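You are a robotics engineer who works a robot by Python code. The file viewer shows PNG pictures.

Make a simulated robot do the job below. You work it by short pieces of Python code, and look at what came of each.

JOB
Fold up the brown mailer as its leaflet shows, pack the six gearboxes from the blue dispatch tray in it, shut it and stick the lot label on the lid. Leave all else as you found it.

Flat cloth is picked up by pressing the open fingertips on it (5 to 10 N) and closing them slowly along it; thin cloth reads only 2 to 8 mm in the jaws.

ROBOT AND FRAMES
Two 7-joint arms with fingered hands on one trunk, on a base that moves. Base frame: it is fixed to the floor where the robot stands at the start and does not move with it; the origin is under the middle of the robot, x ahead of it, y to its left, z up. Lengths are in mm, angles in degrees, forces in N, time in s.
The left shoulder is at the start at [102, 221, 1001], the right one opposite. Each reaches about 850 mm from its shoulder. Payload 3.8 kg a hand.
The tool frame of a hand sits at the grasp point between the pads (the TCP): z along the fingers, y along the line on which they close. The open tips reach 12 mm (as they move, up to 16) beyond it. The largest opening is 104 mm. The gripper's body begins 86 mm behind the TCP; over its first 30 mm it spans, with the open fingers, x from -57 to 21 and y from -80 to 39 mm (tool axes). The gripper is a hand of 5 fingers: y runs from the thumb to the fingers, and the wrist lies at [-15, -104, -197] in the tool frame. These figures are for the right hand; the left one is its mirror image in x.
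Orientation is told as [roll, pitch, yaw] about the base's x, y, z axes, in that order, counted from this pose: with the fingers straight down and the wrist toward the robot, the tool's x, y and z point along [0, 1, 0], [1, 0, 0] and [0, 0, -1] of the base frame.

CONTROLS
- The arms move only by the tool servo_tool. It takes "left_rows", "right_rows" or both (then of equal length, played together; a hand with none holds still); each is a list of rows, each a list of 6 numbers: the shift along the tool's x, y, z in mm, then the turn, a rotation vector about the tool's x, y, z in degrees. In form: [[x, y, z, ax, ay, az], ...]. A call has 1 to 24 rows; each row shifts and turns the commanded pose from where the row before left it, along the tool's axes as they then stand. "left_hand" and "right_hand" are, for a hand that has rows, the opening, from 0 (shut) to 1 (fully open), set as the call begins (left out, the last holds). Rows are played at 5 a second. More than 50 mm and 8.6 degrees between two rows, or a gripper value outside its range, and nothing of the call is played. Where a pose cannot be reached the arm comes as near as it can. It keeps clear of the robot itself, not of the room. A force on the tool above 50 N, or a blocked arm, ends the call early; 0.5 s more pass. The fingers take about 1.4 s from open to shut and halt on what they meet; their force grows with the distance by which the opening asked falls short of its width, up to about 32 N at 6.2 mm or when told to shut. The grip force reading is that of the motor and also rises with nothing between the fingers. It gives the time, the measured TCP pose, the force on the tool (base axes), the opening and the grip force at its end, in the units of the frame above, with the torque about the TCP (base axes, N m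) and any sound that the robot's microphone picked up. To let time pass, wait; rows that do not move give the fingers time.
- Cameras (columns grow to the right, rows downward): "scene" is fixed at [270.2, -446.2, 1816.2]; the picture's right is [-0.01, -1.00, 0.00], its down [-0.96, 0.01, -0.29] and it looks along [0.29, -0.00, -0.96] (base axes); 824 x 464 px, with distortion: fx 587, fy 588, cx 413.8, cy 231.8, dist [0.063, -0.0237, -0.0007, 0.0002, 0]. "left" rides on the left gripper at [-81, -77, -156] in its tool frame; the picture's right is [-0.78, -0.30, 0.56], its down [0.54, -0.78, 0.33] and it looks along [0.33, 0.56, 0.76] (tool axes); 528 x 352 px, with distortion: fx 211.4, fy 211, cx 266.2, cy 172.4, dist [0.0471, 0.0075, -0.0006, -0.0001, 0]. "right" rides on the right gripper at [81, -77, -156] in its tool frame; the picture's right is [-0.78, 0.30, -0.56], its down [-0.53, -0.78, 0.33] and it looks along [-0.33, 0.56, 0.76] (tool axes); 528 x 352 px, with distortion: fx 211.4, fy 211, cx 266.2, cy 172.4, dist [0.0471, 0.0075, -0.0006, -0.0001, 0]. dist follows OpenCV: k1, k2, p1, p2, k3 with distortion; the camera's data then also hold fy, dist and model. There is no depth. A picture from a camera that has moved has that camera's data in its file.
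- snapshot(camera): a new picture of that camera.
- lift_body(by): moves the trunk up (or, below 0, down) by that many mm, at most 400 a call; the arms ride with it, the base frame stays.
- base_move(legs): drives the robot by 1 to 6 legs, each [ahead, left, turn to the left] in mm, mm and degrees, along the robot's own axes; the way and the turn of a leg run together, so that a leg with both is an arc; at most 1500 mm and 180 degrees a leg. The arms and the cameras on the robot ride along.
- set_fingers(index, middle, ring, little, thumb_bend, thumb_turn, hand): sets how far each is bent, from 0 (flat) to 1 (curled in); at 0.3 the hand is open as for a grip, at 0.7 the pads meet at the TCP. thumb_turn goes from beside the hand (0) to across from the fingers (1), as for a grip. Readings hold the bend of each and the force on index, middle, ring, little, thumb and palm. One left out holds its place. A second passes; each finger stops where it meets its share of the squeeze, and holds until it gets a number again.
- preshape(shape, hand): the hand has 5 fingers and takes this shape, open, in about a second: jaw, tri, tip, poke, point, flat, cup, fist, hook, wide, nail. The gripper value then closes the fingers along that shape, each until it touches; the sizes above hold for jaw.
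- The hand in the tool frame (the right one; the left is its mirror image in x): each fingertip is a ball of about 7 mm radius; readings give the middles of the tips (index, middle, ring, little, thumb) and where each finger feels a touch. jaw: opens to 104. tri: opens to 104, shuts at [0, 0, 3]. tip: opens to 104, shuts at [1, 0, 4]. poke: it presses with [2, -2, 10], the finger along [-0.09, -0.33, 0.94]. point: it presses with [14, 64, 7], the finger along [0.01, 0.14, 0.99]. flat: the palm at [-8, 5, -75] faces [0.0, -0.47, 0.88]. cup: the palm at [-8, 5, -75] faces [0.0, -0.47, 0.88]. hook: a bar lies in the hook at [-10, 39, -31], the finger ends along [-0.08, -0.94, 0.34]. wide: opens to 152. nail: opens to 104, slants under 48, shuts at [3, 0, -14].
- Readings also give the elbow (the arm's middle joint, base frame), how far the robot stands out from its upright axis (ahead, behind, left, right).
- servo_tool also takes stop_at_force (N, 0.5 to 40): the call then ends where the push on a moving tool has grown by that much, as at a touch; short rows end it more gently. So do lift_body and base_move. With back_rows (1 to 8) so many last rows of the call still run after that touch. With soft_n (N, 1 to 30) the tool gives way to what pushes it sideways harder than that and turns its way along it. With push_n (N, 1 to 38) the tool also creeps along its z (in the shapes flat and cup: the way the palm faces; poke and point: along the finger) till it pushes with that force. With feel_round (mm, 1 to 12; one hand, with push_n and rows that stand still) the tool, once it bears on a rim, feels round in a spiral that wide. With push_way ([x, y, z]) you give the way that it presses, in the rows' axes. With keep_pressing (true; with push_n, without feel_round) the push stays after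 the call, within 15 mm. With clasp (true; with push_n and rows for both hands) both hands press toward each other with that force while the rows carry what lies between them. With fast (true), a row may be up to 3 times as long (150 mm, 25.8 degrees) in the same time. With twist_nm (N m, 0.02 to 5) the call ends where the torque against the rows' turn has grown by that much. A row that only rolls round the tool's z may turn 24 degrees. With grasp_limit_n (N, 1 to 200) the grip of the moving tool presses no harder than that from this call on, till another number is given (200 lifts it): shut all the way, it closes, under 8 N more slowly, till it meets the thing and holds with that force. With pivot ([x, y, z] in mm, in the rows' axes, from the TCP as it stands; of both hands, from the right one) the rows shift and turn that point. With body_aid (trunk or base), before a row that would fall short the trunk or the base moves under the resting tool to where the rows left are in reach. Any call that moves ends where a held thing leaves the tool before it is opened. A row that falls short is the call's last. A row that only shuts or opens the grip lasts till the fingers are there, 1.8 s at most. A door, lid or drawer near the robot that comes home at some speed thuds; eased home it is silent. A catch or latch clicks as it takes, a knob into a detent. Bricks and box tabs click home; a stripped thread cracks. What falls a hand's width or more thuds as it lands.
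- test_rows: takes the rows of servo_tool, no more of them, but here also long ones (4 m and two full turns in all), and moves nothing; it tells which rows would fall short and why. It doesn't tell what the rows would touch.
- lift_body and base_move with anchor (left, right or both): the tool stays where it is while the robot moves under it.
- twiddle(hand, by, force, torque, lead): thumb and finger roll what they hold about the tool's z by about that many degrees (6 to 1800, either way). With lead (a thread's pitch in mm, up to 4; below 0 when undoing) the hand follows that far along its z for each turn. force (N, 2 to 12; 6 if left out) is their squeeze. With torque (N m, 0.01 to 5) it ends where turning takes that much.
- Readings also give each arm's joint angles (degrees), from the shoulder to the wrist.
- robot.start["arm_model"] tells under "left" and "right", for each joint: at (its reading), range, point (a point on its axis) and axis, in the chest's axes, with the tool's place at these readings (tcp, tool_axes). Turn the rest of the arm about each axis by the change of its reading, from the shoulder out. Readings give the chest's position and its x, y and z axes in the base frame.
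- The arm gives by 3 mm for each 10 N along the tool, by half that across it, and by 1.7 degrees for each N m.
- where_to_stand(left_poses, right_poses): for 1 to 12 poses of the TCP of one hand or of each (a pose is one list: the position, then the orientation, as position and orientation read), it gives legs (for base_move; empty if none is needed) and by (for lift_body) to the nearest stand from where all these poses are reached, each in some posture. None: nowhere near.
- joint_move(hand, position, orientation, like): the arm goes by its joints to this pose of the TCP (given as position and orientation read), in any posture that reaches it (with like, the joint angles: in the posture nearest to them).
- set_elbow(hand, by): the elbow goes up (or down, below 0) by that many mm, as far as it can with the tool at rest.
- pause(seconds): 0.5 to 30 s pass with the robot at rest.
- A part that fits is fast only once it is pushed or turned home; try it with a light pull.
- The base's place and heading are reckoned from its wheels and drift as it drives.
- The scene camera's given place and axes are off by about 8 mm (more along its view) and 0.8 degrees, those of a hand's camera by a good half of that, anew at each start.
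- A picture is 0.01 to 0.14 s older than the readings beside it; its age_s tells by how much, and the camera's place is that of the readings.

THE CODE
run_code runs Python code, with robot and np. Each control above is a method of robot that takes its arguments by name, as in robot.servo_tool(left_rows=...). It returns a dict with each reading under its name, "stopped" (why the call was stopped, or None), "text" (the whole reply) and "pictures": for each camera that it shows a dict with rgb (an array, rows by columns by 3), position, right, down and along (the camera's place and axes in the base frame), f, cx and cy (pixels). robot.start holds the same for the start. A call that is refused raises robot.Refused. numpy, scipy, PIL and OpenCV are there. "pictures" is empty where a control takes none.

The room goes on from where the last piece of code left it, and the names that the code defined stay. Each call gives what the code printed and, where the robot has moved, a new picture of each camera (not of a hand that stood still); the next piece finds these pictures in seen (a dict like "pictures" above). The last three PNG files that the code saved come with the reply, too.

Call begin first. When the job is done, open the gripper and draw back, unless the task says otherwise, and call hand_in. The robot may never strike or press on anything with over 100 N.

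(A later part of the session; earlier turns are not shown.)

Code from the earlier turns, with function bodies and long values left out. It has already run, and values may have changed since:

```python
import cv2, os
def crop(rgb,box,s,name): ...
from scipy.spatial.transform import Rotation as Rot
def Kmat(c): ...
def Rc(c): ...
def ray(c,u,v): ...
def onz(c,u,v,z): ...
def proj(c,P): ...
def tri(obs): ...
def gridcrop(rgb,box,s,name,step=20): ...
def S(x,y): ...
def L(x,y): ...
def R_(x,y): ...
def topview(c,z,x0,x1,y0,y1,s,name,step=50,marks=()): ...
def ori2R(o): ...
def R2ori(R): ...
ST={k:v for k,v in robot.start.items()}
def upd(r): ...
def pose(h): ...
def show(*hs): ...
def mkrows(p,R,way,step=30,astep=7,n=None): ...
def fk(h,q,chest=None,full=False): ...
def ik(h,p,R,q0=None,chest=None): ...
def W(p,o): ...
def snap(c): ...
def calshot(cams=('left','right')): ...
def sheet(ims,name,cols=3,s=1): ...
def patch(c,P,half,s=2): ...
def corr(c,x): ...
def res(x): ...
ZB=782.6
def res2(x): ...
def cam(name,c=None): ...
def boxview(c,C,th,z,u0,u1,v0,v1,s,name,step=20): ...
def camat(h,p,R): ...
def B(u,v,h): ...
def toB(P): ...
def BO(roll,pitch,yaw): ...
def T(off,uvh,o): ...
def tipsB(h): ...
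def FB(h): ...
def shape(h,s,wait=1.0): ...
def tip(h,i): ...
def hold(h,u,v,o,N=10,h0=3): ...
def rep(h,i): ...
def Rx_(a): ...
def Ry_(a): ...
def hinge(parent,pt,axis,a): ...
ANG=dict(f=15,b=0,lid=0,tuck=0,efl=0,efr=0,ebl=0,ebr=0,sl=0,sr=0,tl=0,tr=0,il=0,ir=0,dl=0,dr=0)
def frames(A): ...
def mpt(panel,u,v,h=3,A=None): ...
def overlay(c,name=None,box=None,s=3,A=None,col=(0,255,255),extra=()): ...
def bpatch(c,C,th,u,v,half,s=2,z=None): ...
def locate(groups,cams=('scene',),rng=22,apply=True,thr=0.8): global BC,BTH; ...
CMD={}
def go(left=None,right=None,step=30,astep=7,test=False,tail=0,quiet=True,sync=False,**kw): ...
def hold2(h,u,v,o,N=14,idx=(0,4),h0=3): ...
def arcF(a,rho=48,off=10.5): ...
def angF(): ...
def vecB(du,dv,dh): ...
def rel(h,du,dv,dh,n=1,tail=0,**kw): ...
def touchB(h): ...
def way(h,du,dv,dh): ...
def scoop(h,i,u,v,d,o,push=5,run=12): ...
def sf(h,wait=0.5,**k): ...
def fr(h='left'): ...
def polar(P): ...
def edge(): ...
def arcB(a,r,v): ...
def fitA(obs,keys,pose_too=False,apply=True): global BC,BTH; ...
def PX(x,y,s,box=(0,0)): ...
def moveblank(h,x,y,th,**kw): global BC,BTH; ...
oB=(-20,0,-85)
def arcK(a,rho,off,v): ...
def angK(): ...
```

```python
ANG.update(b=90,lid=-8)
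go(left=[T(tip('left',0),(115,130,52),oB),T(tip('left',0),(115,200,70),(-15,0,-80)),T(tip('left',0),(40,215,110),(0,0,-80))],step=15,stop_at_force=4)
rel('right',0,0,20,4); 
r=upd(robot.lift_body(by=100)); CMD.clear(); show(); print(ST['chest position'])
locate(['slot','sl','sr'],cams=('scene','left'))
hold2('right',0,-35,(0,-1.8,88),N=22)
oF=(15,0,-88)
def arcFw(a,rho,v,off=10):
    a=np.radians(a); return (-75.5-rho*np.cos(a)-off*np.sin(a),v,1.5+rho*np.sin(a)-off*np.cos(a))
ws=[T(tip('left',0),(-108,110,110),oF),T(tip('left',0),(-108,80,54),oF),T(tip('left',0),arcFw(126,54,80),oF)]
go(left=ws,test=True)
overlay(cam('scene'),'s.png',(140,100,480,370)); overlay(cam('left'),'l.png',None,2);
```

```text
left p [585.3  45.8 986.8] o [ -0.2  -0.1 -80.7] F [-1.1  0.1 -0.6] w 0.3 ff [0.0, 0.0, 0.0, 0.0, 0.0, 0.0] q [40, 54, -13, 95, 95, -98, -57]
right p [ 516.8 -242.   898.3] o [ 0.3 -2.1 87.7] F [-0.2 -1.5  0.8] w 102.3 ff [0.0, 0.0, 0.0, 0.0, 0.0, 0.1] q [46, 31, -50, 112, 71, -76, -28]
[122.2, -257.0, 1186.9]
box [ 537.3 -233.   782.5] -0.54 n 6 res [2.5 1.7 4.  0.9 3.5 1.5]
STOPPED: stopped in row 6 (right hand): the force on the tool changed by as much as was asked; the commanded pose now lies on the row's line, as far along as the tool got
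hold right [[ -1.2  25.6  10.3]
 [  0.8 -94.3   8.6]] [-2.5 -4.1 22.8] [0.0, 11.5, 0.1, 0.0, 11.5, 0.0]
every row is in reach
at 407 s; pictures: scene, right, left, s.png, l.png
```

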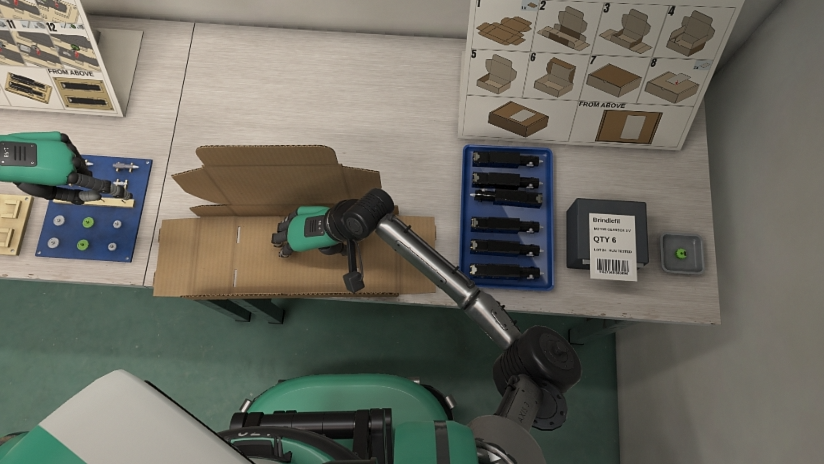

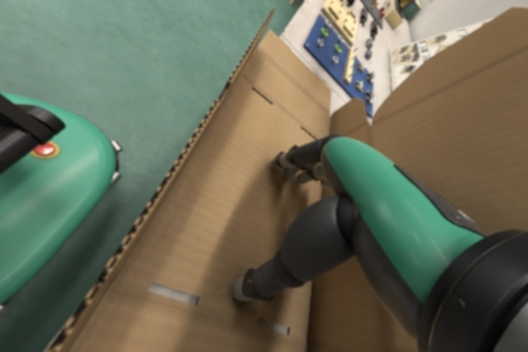

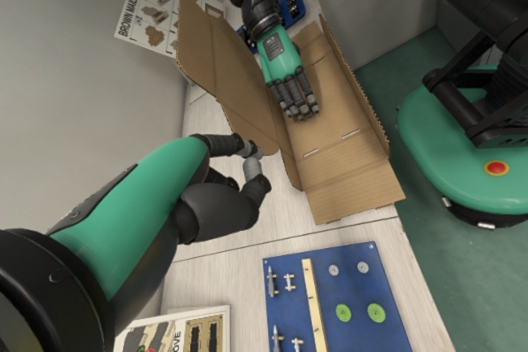

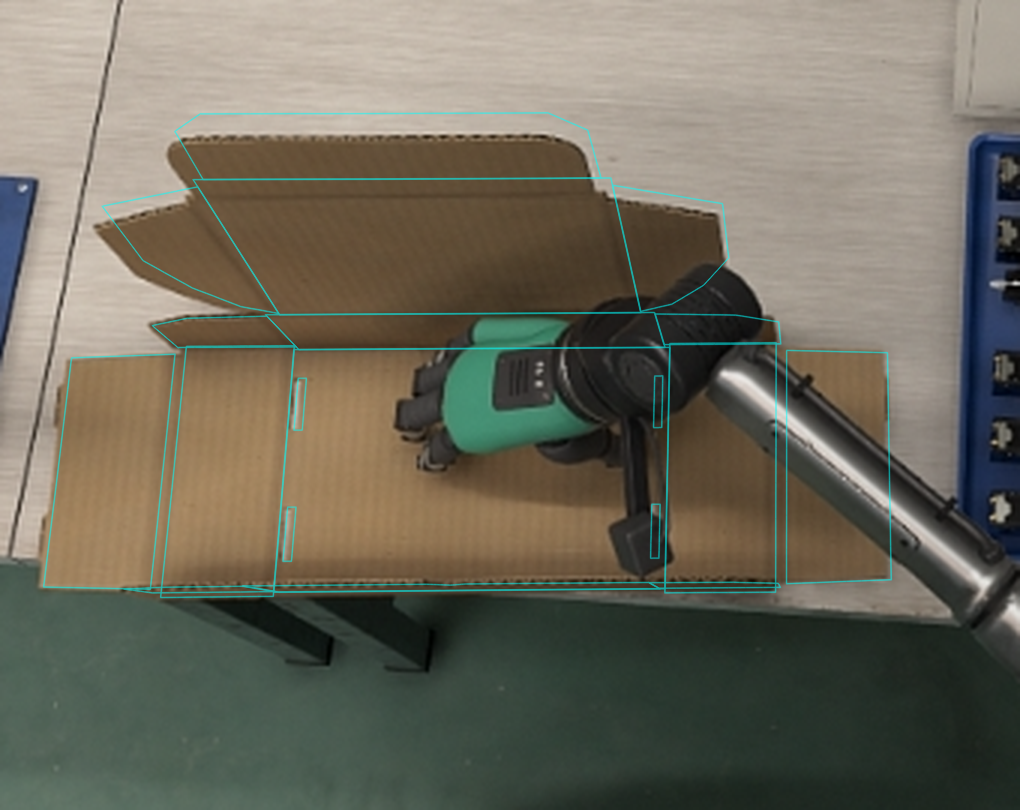

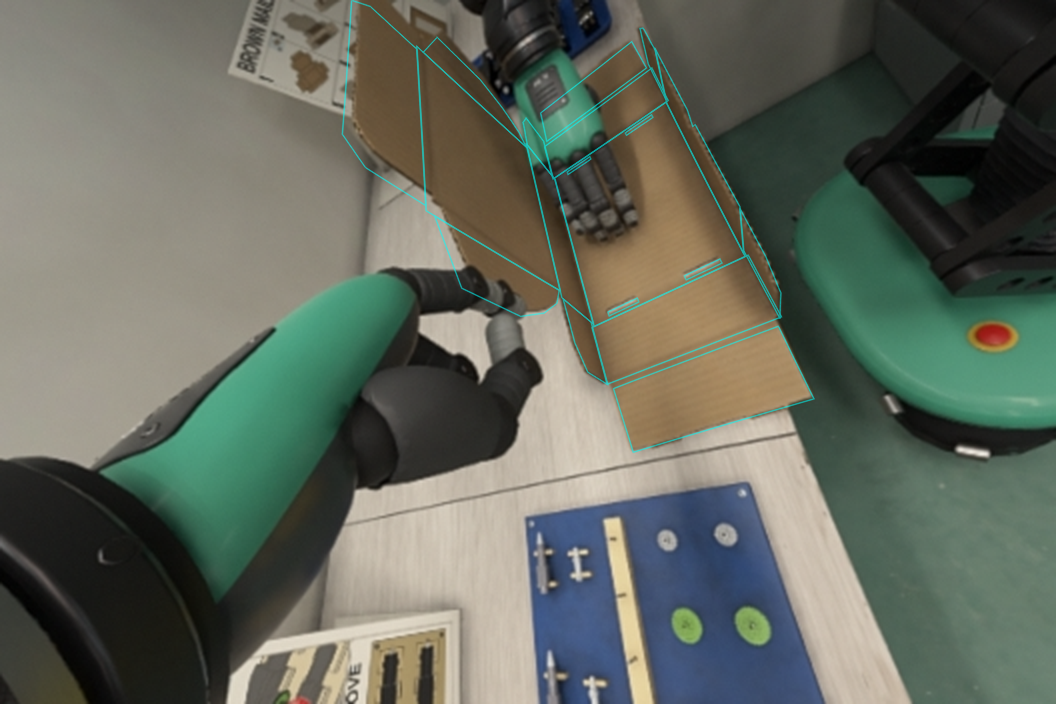

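```python
ANG.update(lid=-4,f=85)
go(left=ws[0]); go(left=ws[1],step=10,stop_at_force=3)
def angFw(h='left'):
    t=tipsB(h)[0]; x,y=-(t[0]+75.5),t[2]-1.5; r=np.hypot(x,y); return round(np.degrees(np.arctan2(y,x)+np.arcsin(9/r)),1)
for a in (95,110,120,127):
    r=go(left=T(tip('left',0),arcFw(a,55,80),oF),step=4,stop_at_force=12,tail=2); print(a,angFw(),end=' '); rep('left',0); print('   ',touchB('left'))
overlay(cam('left'),'l0.png',None,2,A=dict(f=angFw()))
go(left=[T(tip('left',0),arcFw(a,55,80),oF) for a in (110,90,72)],step=6)
go(left=T(tip('left',0),(-100,163,50),oF),step=15,tail=1,stop_at_force=3)
ANG['f']=90
overlay(cam('left'),'l.png',None,2); overlay(cam('right'),'r.png',None,2);
```

```text
95 96.3 left tip [-78.3  81.1  58. ] F [-0.9  0.7 -0.4] ff [0.7, 0.1, 0.1, 0.1, 0.1, 0.0] other F [-3.2 -4.3 21.8]
    [[-72.1, 81.2, 57.3], None, None, None, None]
110 108.2 left tip [-66.4  80.6  58. ] F [-2.1  0.2  0.4] ff [1.4, 0.0, 0.0, 0.0, 0.0, 0.0] other F [-2.3 -4.5 22.9]
    [[-61.4, 78.2, 55.4], None, None, None, None]
120 117.0 left tip [-57.9  81.5  55.9] F [-3.1 -0.5  0.6] ff [2.5, 0.0, 0.0, 0.0, 0.0, 0.0] other F [-2.1 -3.5 22. ]
    [[-52.4, 76.2, 50.7], None, None, None, None]
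127 126.2 left tip [-49.9  81.7  51.6] F [-2.9 -0.   1.1] ff [4.4, 0.0, 0.1, 0.0, 0.0, 0.0] other F [-2.3 -4.3 22.3]
    [[-44.1, 76.5, 48.1], None, None, None, None]
at 432 s; pictures: scene, left, l0.png, l.png, r.png
```

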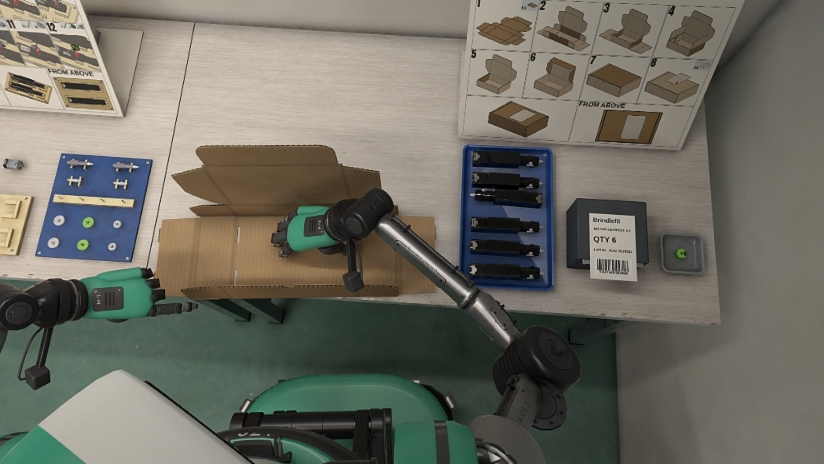

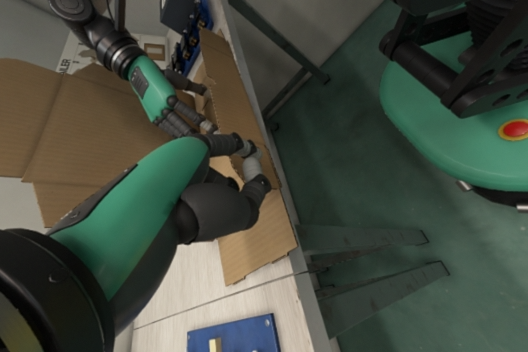

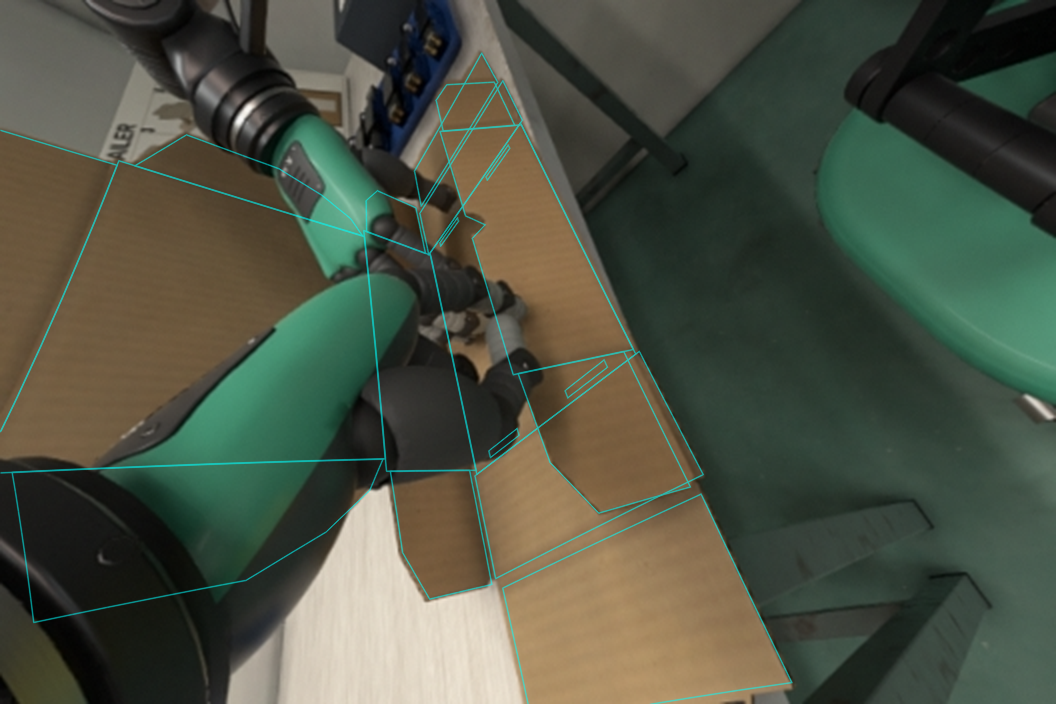

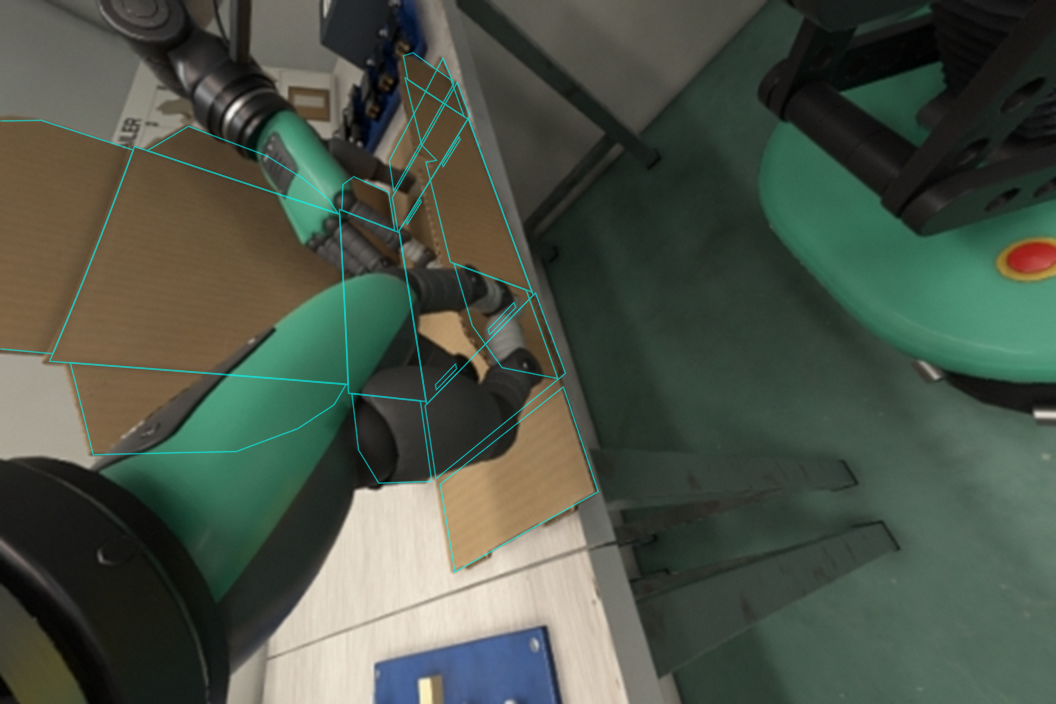

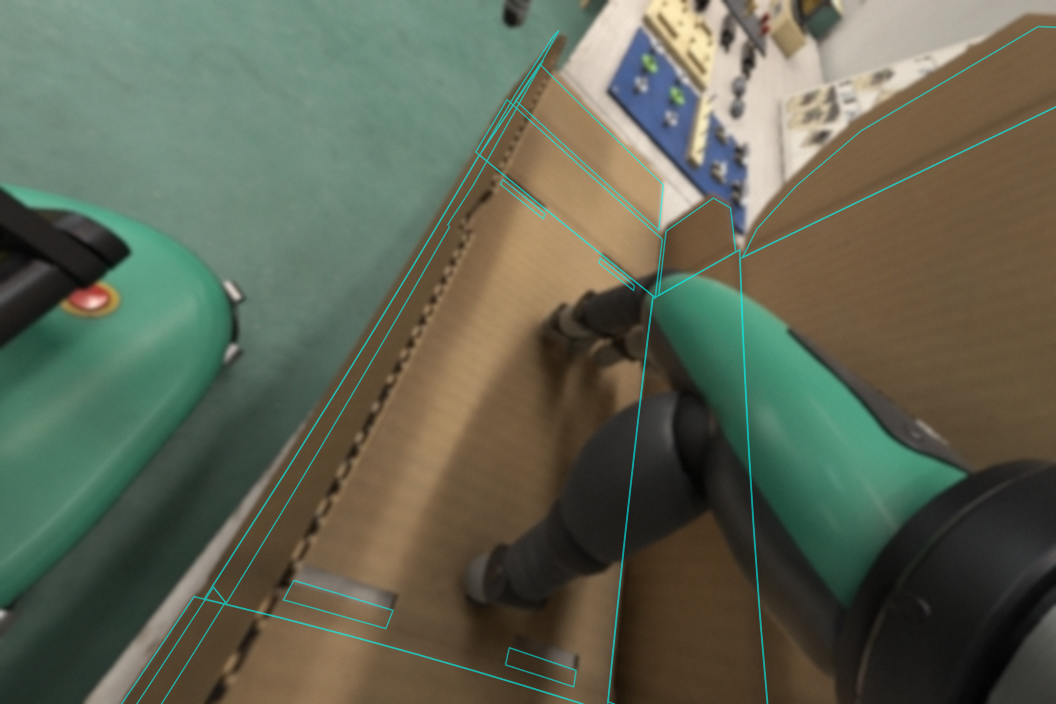

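```python
ANG['f']=97
def arcE(e,fs,ss,rho=48,h=48,off=10):
    e=np.radians(e); return (fs*(75.5-(rho*np.sin(e)-off*np.cos(e))),ss*(113+rho*np.cos(e)+off*np.sin(e)),h)
def angE(h,fs,ss):
    t=tipsB(h)[0]; x,y=ss*t[1]-113,75.5-fs*t[0]; r=np.hypot(x,y); return round(np.degrees(np.arctan2(y,x)+np.arcsin(9/r)),1)
for es in ((0,15,30),(45,60),(75,90),(105,120)):
    r=go(left=[T(tip('left',0),arcE(e,-1,1),oF) for e in es],step=5,stop_at_force=8,tail=1); print(es[-1],angE('left',-1,1),end=' '); rep('left',0); print('   ',touchB('left'))
    if r['stopped']: break
overlay(cam('right'),'r0.png',(150,0,400,200),4,A=dict(efl=120,f=93))
go(left=[T(tip('left',0),arcE(e,-1,1),oF) for e in (105,90,75,60)],step=6); go(left=T(tip('left',0),(-20,170,100),oF))
ANG.update(efl=88,f=93)
overlay(cam('left'),'l.png',None,2); overlay(cam('right'),'r.png',(150,0,400,200),4);
```

```text
30 26.8 left tip [-61.4 160.7  47.9] F [-3.3  1.5  1.4] ff [4.7, 0.0, 0.1, 0.0, 0.0, 0.0] other F [-1.2 -4.4 22.7]
    [[-58.3, 155.6, 43.5], None, None, None, None]
STOPPED: stopped in row 7 (left hand): the force on the tool changed by as much as was asked; the commanded pose now lies on the row's line, as far along as the tool got
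60 52.5 left tip [-44.9 147.8  52.2] F [-5.2  2.7  2.9] ff [7.2, 0.0, 0.1, 0.0, 0.0, 0.0] other F [ 2.1 -4.5 23.2]
    [[-40.4, 140.5, 49.7], None, None, None, None]
at 446 s; pictures: scene, left, r0.png, l.png, r.png
```

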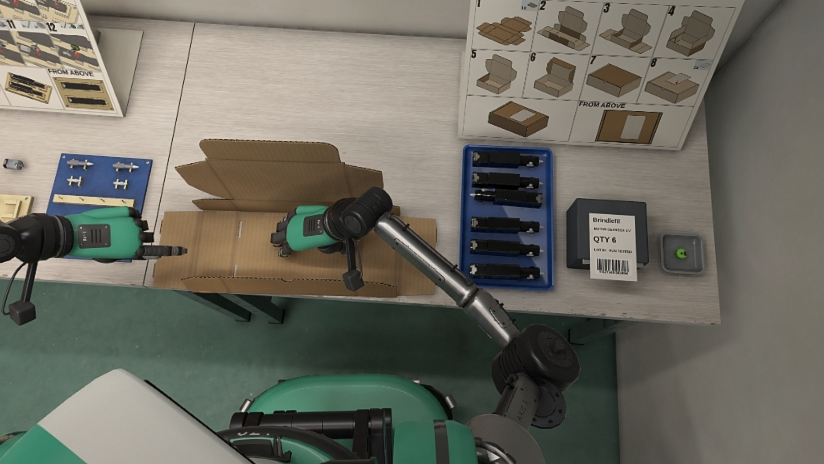

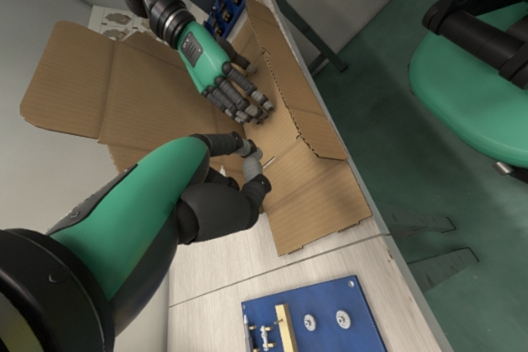

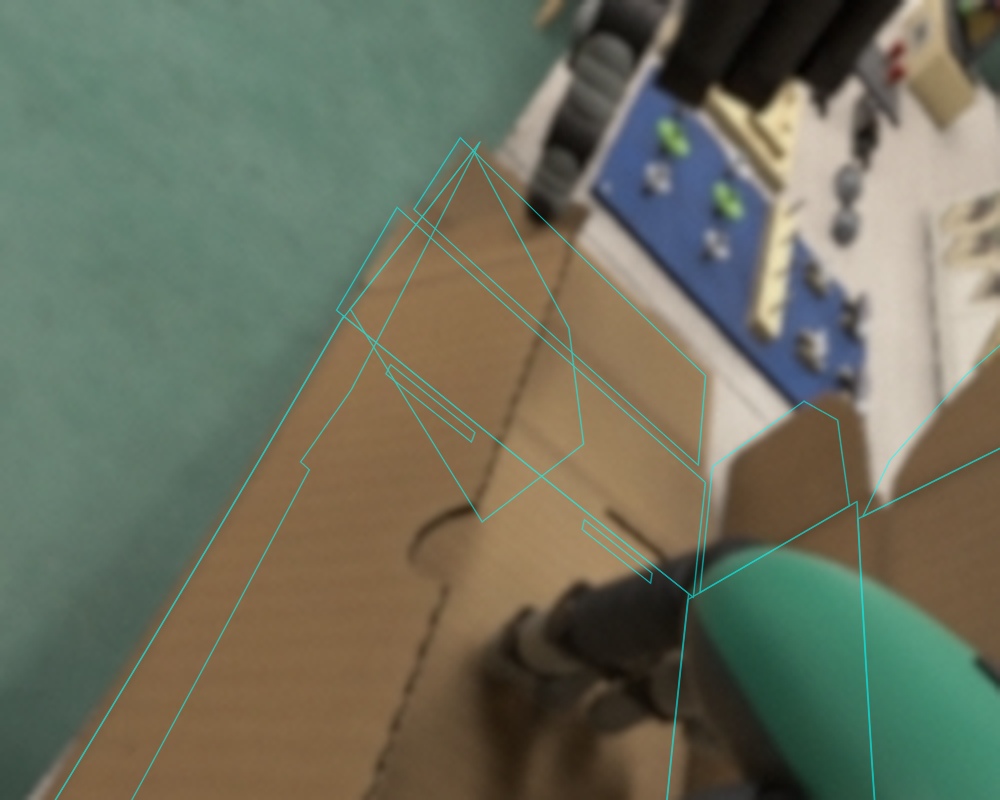

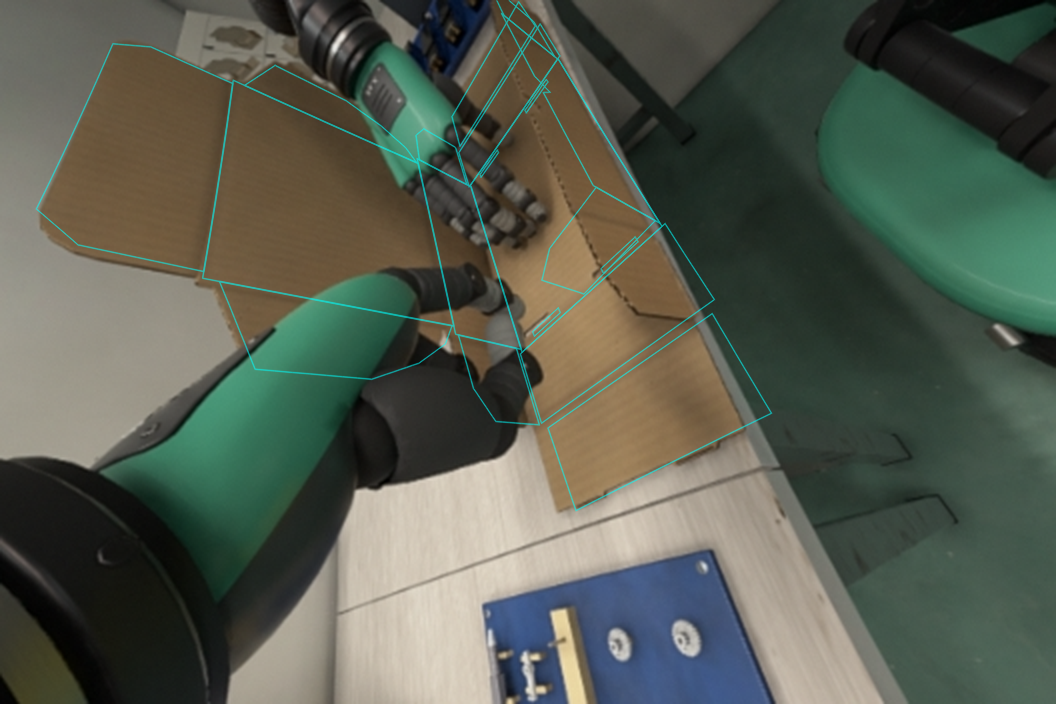

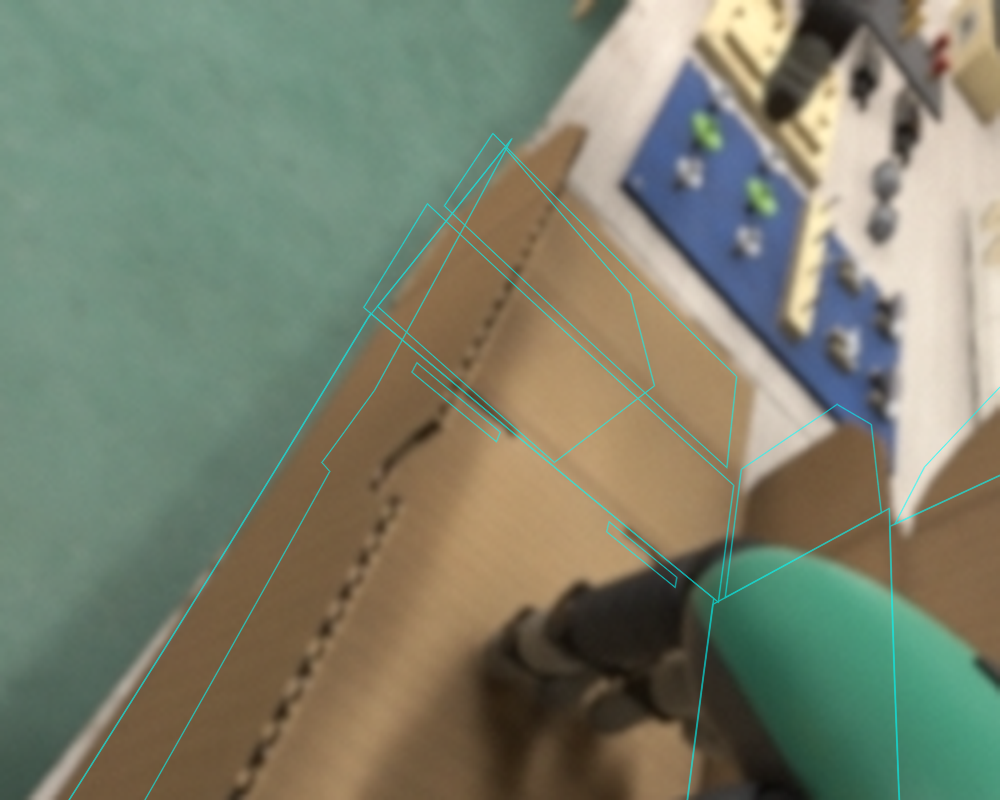

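```python
locate(['slot','sl','sr'],cams=('scene','left'))
ANG.update(efl=8,f=112)
overlay(cam('left'),'l.png',(200,0,450,280),4); overlay(cam('scene'),'s.png',(140,100,480,370)); overlay(cam('right'),'r.png',None,2); print(tipsB('right'),FB('right'))
```

```text
box [ 543.  -232.4  782.5] -2.63 n 3 res [0.9 0.7 1. ]
[[ -6.6  25.3  12.5]
 [ 11.2  27.4  12.5]
 [ 26.8  26.5  16.3]
 [ 42.2  23.5  35.5]
 [  1.3 -92.8  12.4]] [ 2.6 -1.9 22.5]
at 450 s; pictures: l.png, s.png, r.png
```

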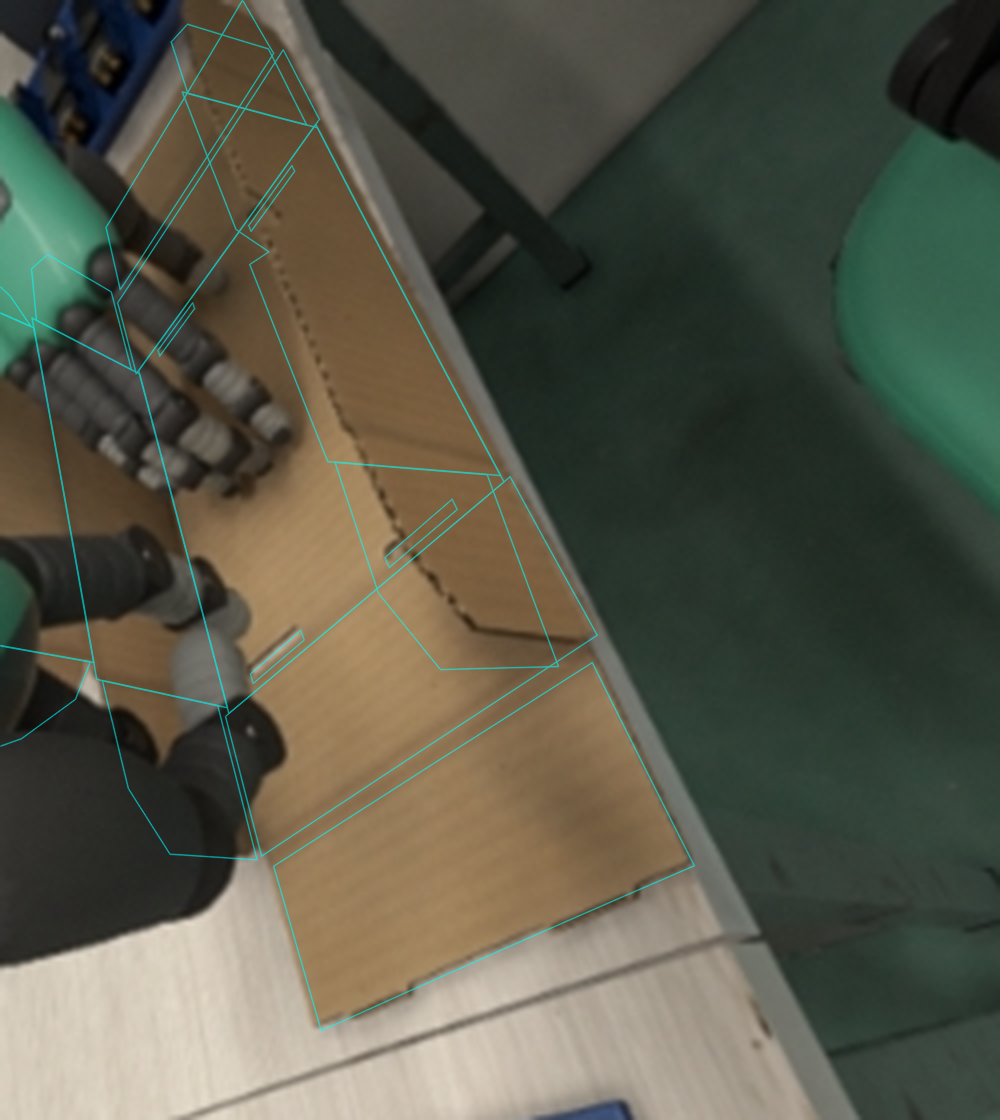

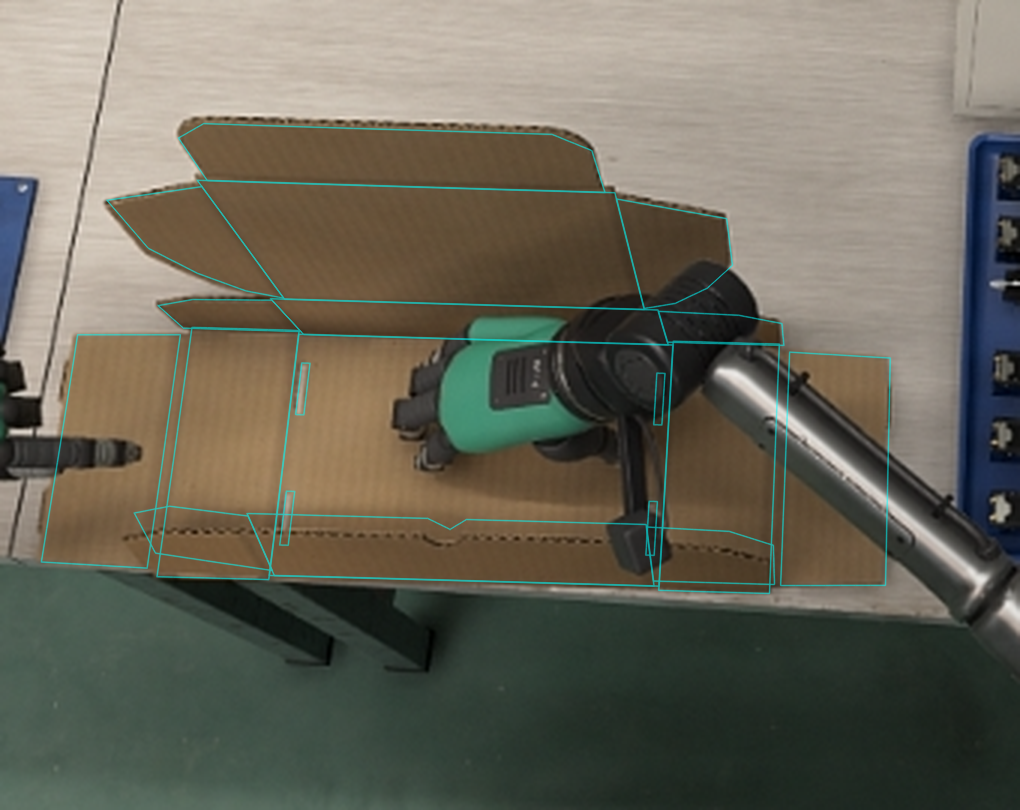

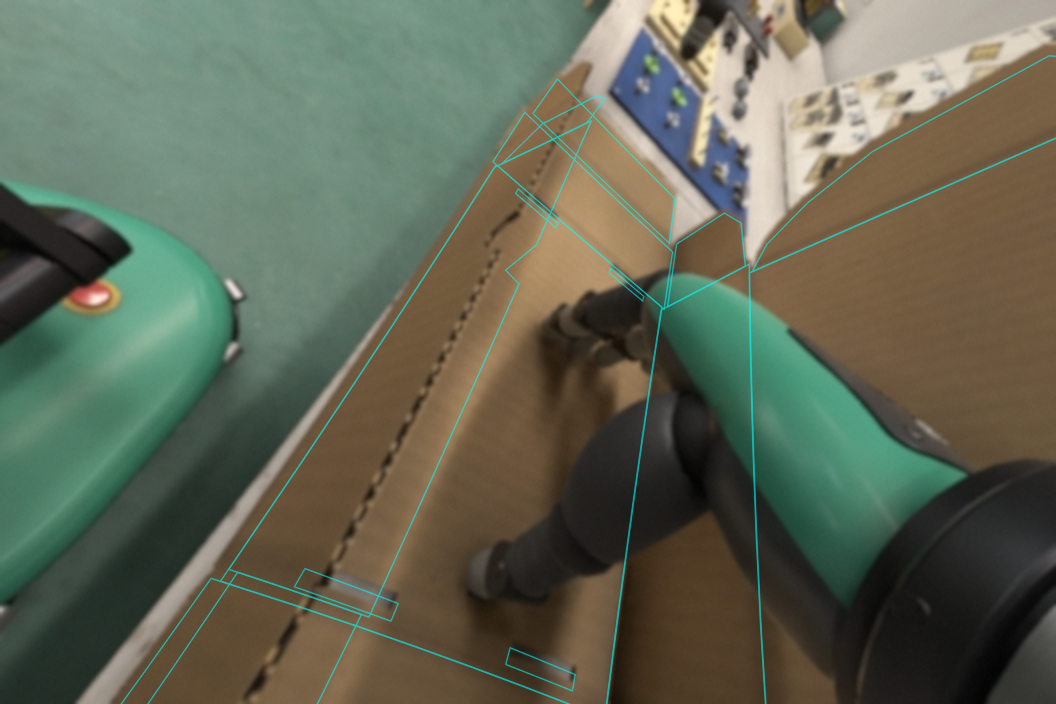

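```python
from scipy.ndimage import map_coordinates
EDG={'f':('f',[(-140.5,v) for v in np.r_[-105:-15:3,15:105:3]]),'b':('b',[(138,s*v) for s in(1,-1) for v in range(118,158,2)])}
for k,s in (('l',1),('r',-1)):
    EDG['ef'+k]=('ef'+k,[(-138+2*(v-113)/47,s*v) for v in range(125,160,1)]); EDG['eb'+k]=('eb'+k,[(138.5-2.5*(v-113)/47,s*v) for v in range(125,160,1)])
def measure(key,lo,hi,cams=('scene',),apply=True):
    out=[]
    for n in cams:
        c=cam(n) if isinstance(n,str) else n; g=c['rgb'].astype(float).mean(2); g=cv2.GaussianBlur(g,(0,0),3)-g
        pan,pts=EDG[key]; As=np.arange(lo,hi,1.); sc_=[]
        for a in As:
            F=frames({**ANG,key:a})[pan]; P=[B(*(F@np.array([u,v,1.5,1]))[:3]) for u,v in pts]; uv=proj(c,P)
            sc_.append(np.mean(np.clip(map_coordinates(g,[uv[:,1],uv[:,0]],order=1),-25,40)))
        out.append((float(As[np.argmax(sc_)]),round(float(max(sc_)),1)))
    print('measure',key,out)
    if apply: ANG[key]=out[0][0]
    return out
ANG['efl']=0; measure('f',75,120,('scene','left','right'))
oF0=(0,0,-88)
go(left=T(tip('left',0),(-35,85,95),oF0)); r=go(left=T(tip('left',0),(-40,85,55),oF0),step=10,stop_at_force=3)
assert not r['stopped']
for a in (95,80,63):
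    r=go(left=T(tip('left',0),arcFw(a,53,85,-10),oF0),step=4,stop_at_force=10,tail=2); print(a,end=' '); rep('left',0); print('   ',touchB('left'))
    if r['stopped']: break
measure('f',50,100,('scene','left','right'))
go(left=[T(tip('left',0),arcFw(a,53,85,-10),oF0) for a in (80,100,115)],step=6,tail=2)
measure('f',70,110,('scene','left','right'))
```

```text
measure f [(102.0, 10.9), (75.0, 3.2), (100.0, 8.5)]
  off target left [ 4.8 -1.1 -1.4] 1.0
  off target left [ 4.1  0.1 -1.9] 1.0
  off target left [ 4.1 -0.9 -2.2] 1.1
95 left tip [-55.9  84.2  50.5] F [0.8 0.1 0.2] ff [0.3, 0.0, 0.0, 0.1, 0.0, 0.0] other F [ 1.4 -1.8 22.4]
    [[-52.0, 78.1, 46.1], None, None, None, None]
  off target left [ 2.7 -1.7 -2.2] 1.1
80 left tip [-71.1  83.3  52.5] F [ 0.3 -0.4  0.2] ff [0.5, 0.0, 0.0, 0.0, 0.0, 0.1] other F [ 1.1 -0.2 22.2]
    [[-78.4, 83.8, 66.8], None, None, None, None]
  off target left [ 2.6 -1.  -2.8] 1.3
63 left tip [-86.2  83.5  50.3] F [ 1.3  0.8 -0.2] ff [2.0, 0.0, 0.0, 0.1, 0.0, 0.0] other F [ 1.  -2.2 21.5]
    [[-91.0, 79.7, 45.9], None, None, None, None]
measure f [(69.0, 8.8), (66.0, 20.5), (67.0, 14.4)]
  off target left [ 3.  -1.5 -3.5] 1.2
measure f [(84.0, 8.7), (77.0, 13.8), (85.0, 10.3)]
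at 469 s; pictures: scene, left
```

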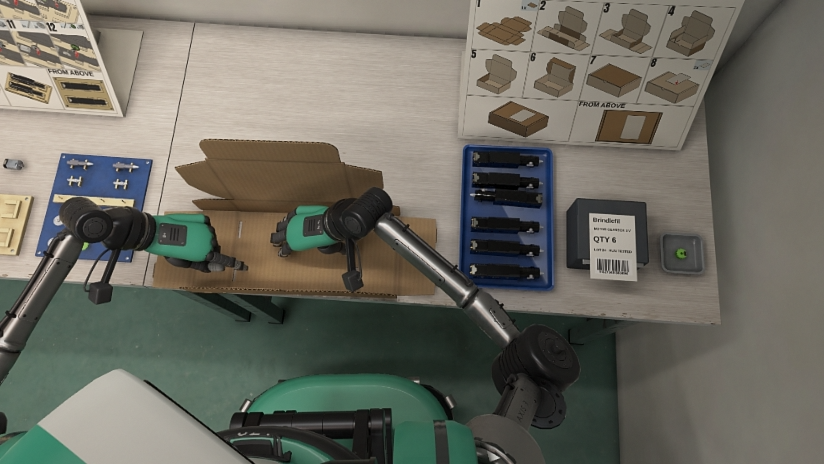

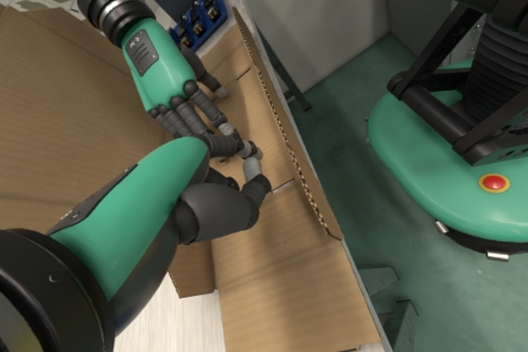

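```python
_go=go
def go(left=None,right=None,**kw):
    for h,w in (('left',left),('right',right)):
        if w is not None and h in CMD and np.linalg.norm(ST[h+'_force'])<1.8:
            m=pose(h)
            if np.linalg.norm(CMD[h][0]-m[0])>2.8 or Rot.from_matrix(CMD[h][1].T@m[1]).magnitude()>0.014: CMD[h]=m
    return _go(left=left,right=right,**kw)
def ear(h,fs,ss,o,emax=122,hh=20,rho=55,lim=6):
    i=0
    for es in ((-8,5,15,30),(45,60),(75,90),(105,emax)):
        r=go(**{h:[T(tip(h,0),arcE(e,fs,ss,rho,hh),o) for e in es]},step=5,stop_at_force=lim,tail=2); print(es[-1],angE(h,fs,ss),end=' '); rep(h,0); print('   ',touchB(h))
        if r['stopped']: return False
    go(**{h:[T(tip(h,0),arcE(e,fs,ss,rho,hh),o) for e in (108,92,76)]},step=6)
    return True
oE=(5,0,-80)
go(left=[T(tip('left',0),(-30,120,100),oF0),T(tip('left',0),(30,215,100),oE),T(tip('left',0),(96,215,60),oE)])
r=go(left=[T(tip('left',0),(96,205,20),oE),T(tip('left',0),(96,170,20),oE)],step=8,stop_at_force=3); assert not r['stopped']
ok=ear('left',1,1,oE)
ANG['ebl']=88
overlay(cam('left'),'l.png',None,2); overlay(cam('scene'),'s.png',(140,100,480,370));
```

```text
30 28.5 left tip [ 57.9 164.3  20.7] F [ 0.6  0.1 -0.6] ff [0.8, 0.1, 0.0, 0.0, 0.0, 0.0] other F [ 1.6  1.  21.7]
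    [[49.2, 164.9, 36.7], None, None, None, None]
60 58.5 left tip [ 32.7 149.8  20.1] F [0.9 1.  0.1] ff [0.9, 0.0, 0.0, 0.1, 0.1, 0.0] other F [ 1.  -0.8 21.8]
    [[28.8, 143.9, 22.1], None, None, None, None]
90 88.1 left tip [ 19.6 123.9  20.8] F [-1.1  1.2 -0.5] ff [0.6, 0.1, 0.1, 0.0, 0.0, 0.0] other F [ 2.  -0.6 21.9]
    [[15.3, 116.6, 24.2], None, None, None, None]
122 120.1 left tip [22.2 92.5 19.9] F [ 0.3  0.8 -0.2] ff [0.6, 0.0, 0.1, 0.1, 0.0, 0.0] other F [ 1.8 -0.6 22.2]
    [[27.1, 86.3, 15.1], None, None, None, None]
at 490 s; pictures: scene, left, l.png, s.png
```

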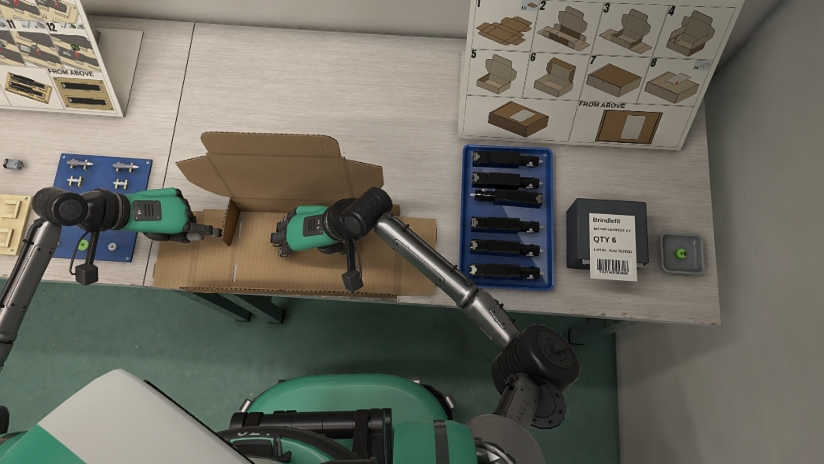

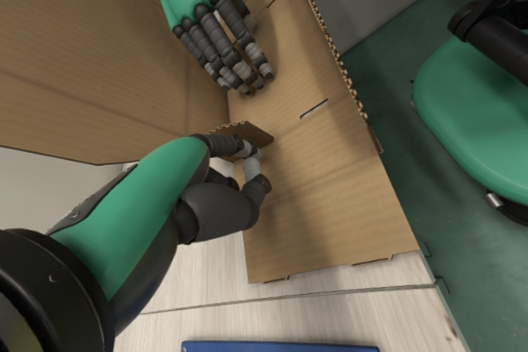

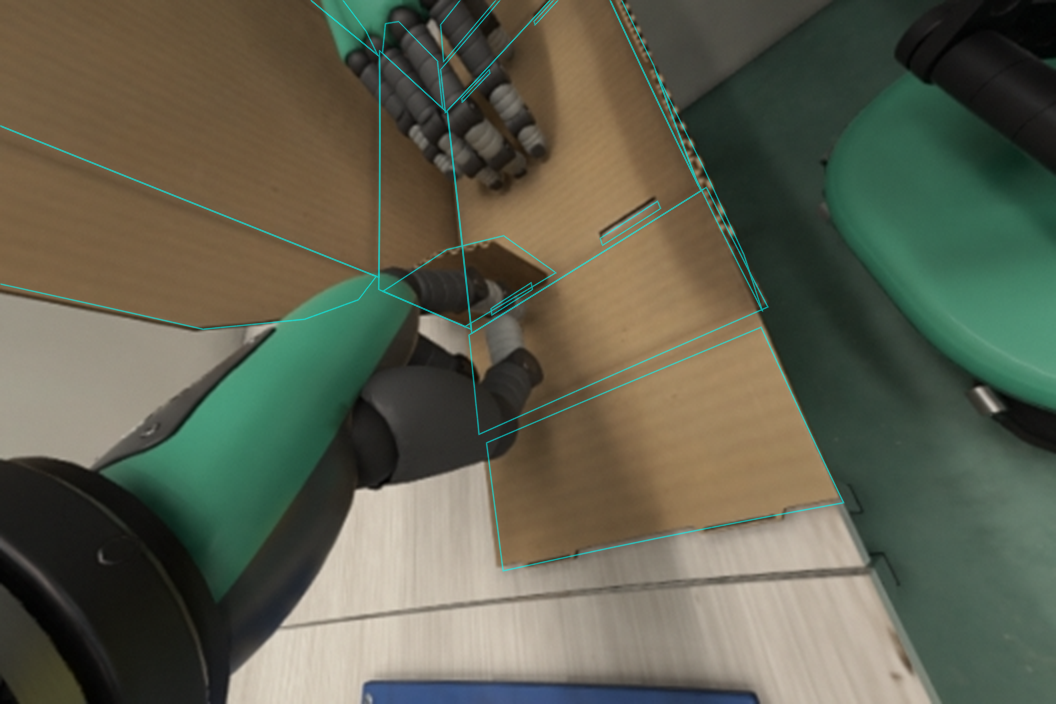

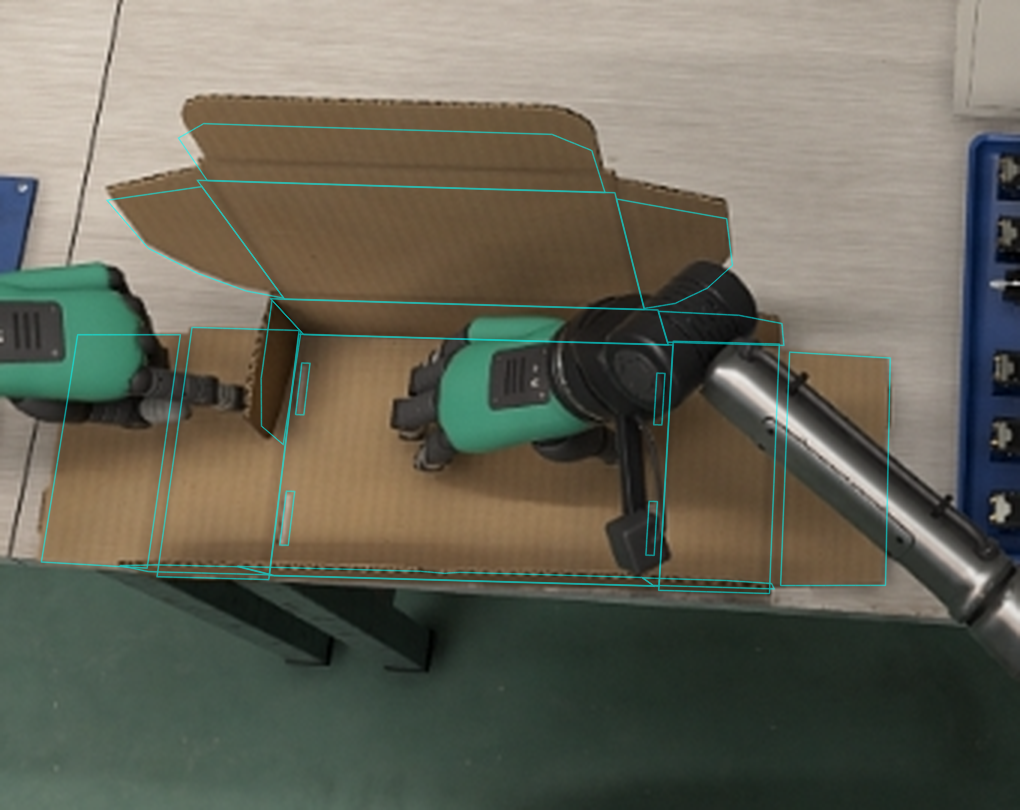

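```python
oE2=(10,0,-65)
r=go(left=[T(tip('left',0),arcE(e,1,1,55,20),oE2) for e in (85,100,115,126,134)],step=5,stop_at_force=6,tail=3); print(angE('left',1,1)); rep('left',0); assert not r['stopped']
go(left=[T(tip('left',0),arcE(e,1,1,55,20),oE2) for e in (120,100,80)],step=6)
go(left=[T(tip('left',0),(10,160,30),oE),T(tip('left',0),(0,175,100),oE)])
ANG.update(b=89,lid=-8); measure('ebl',70,110,('scene','left','right'))
oE3=(10,0,-85)
go(left=T(tip('left',0),(-100,175,100),oE3))
r=go(left=T(tip('left',0),(-100,170,20),oE3),step=8,stop_at_force=3); assert not r['stopped']
ok=ear('left',-1,1,oE3,emax=132)
if ok: go(left=[T(tip('left',0),(-20,160,30),oE3),T(tip('left',0),(-10,200,110),oE)])
measure('efl',70,110,('scene','left','right')); measure('ebl',70,110,('scene','left','right')); measure('f',70,110,('scene','left','right'))
overlay(cam('left'),'l.png',None,2); overlay(cam('scene'),'s.png',(140,100,480,370));
```

```text
134.1
left tip [28.5 80.  20.1] F [-1.3  0.4  0.2] ff [0.9, 0.1, 0.0, 0.1, 0.0, 0.1] other F [ 1.2 -0.5 22.3]
measure ebl [(98.0, 19.4), (84.0, 8.4), (88.0, 29.0)]
30 31.5 left tip [-54.8 164.   19.3] F [-0.9  1.   0.3] ff [1.0, 0.0, 0.0, 0.0, 0.1, 0.0] other F [ 1.8 -0.6 21.7]
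    [[-48.8, 158.4, 16.0], None, None, None, None]
60 59.9 left tip [-32.6 148.3  19.5] F [-0.2 -0.1 -0.3] ff [0.6, 0.1, 0.1, 0.0, 0.1, 0.1] other F [ 0.9  0.3 23. ]
    [[-27.4, 143.2, 17.0], None, None, None, None]
90 88.4 left tip [-18.7 123.6  17.4] F [-0.5  1.1 -1.2] ff [0.5, 0.0, 0.1, 0.1, 0.0, 0.1] other F [ 1.2  0.4 22.1]
    [[-14.7, 117.4, 21.2], None, None, None, None]
132 129.9 left tip [-27.9  85.   20.1] F [-0.1 -0.2 -0.5] ff [0.8, 0.0, 0.0, 0.0, 0.0, 0.1] other F [ 2.6 -1.3 21.3]
    [[-35.4, 81.0, 36.5], None, None, None, None]
measure efl [(95.0, 19.8), (86.0, 11.5), (101.0, 19.2)]
measure ebl [(98.0, 20.0), (109.0, 3.8), (88.0, 29.9)]
measure f [(71.0, 7.2), (79.0, 8.0), (90.0, 10.4)]
at 528 s; pictures: scene, left, l.png, s.png
```

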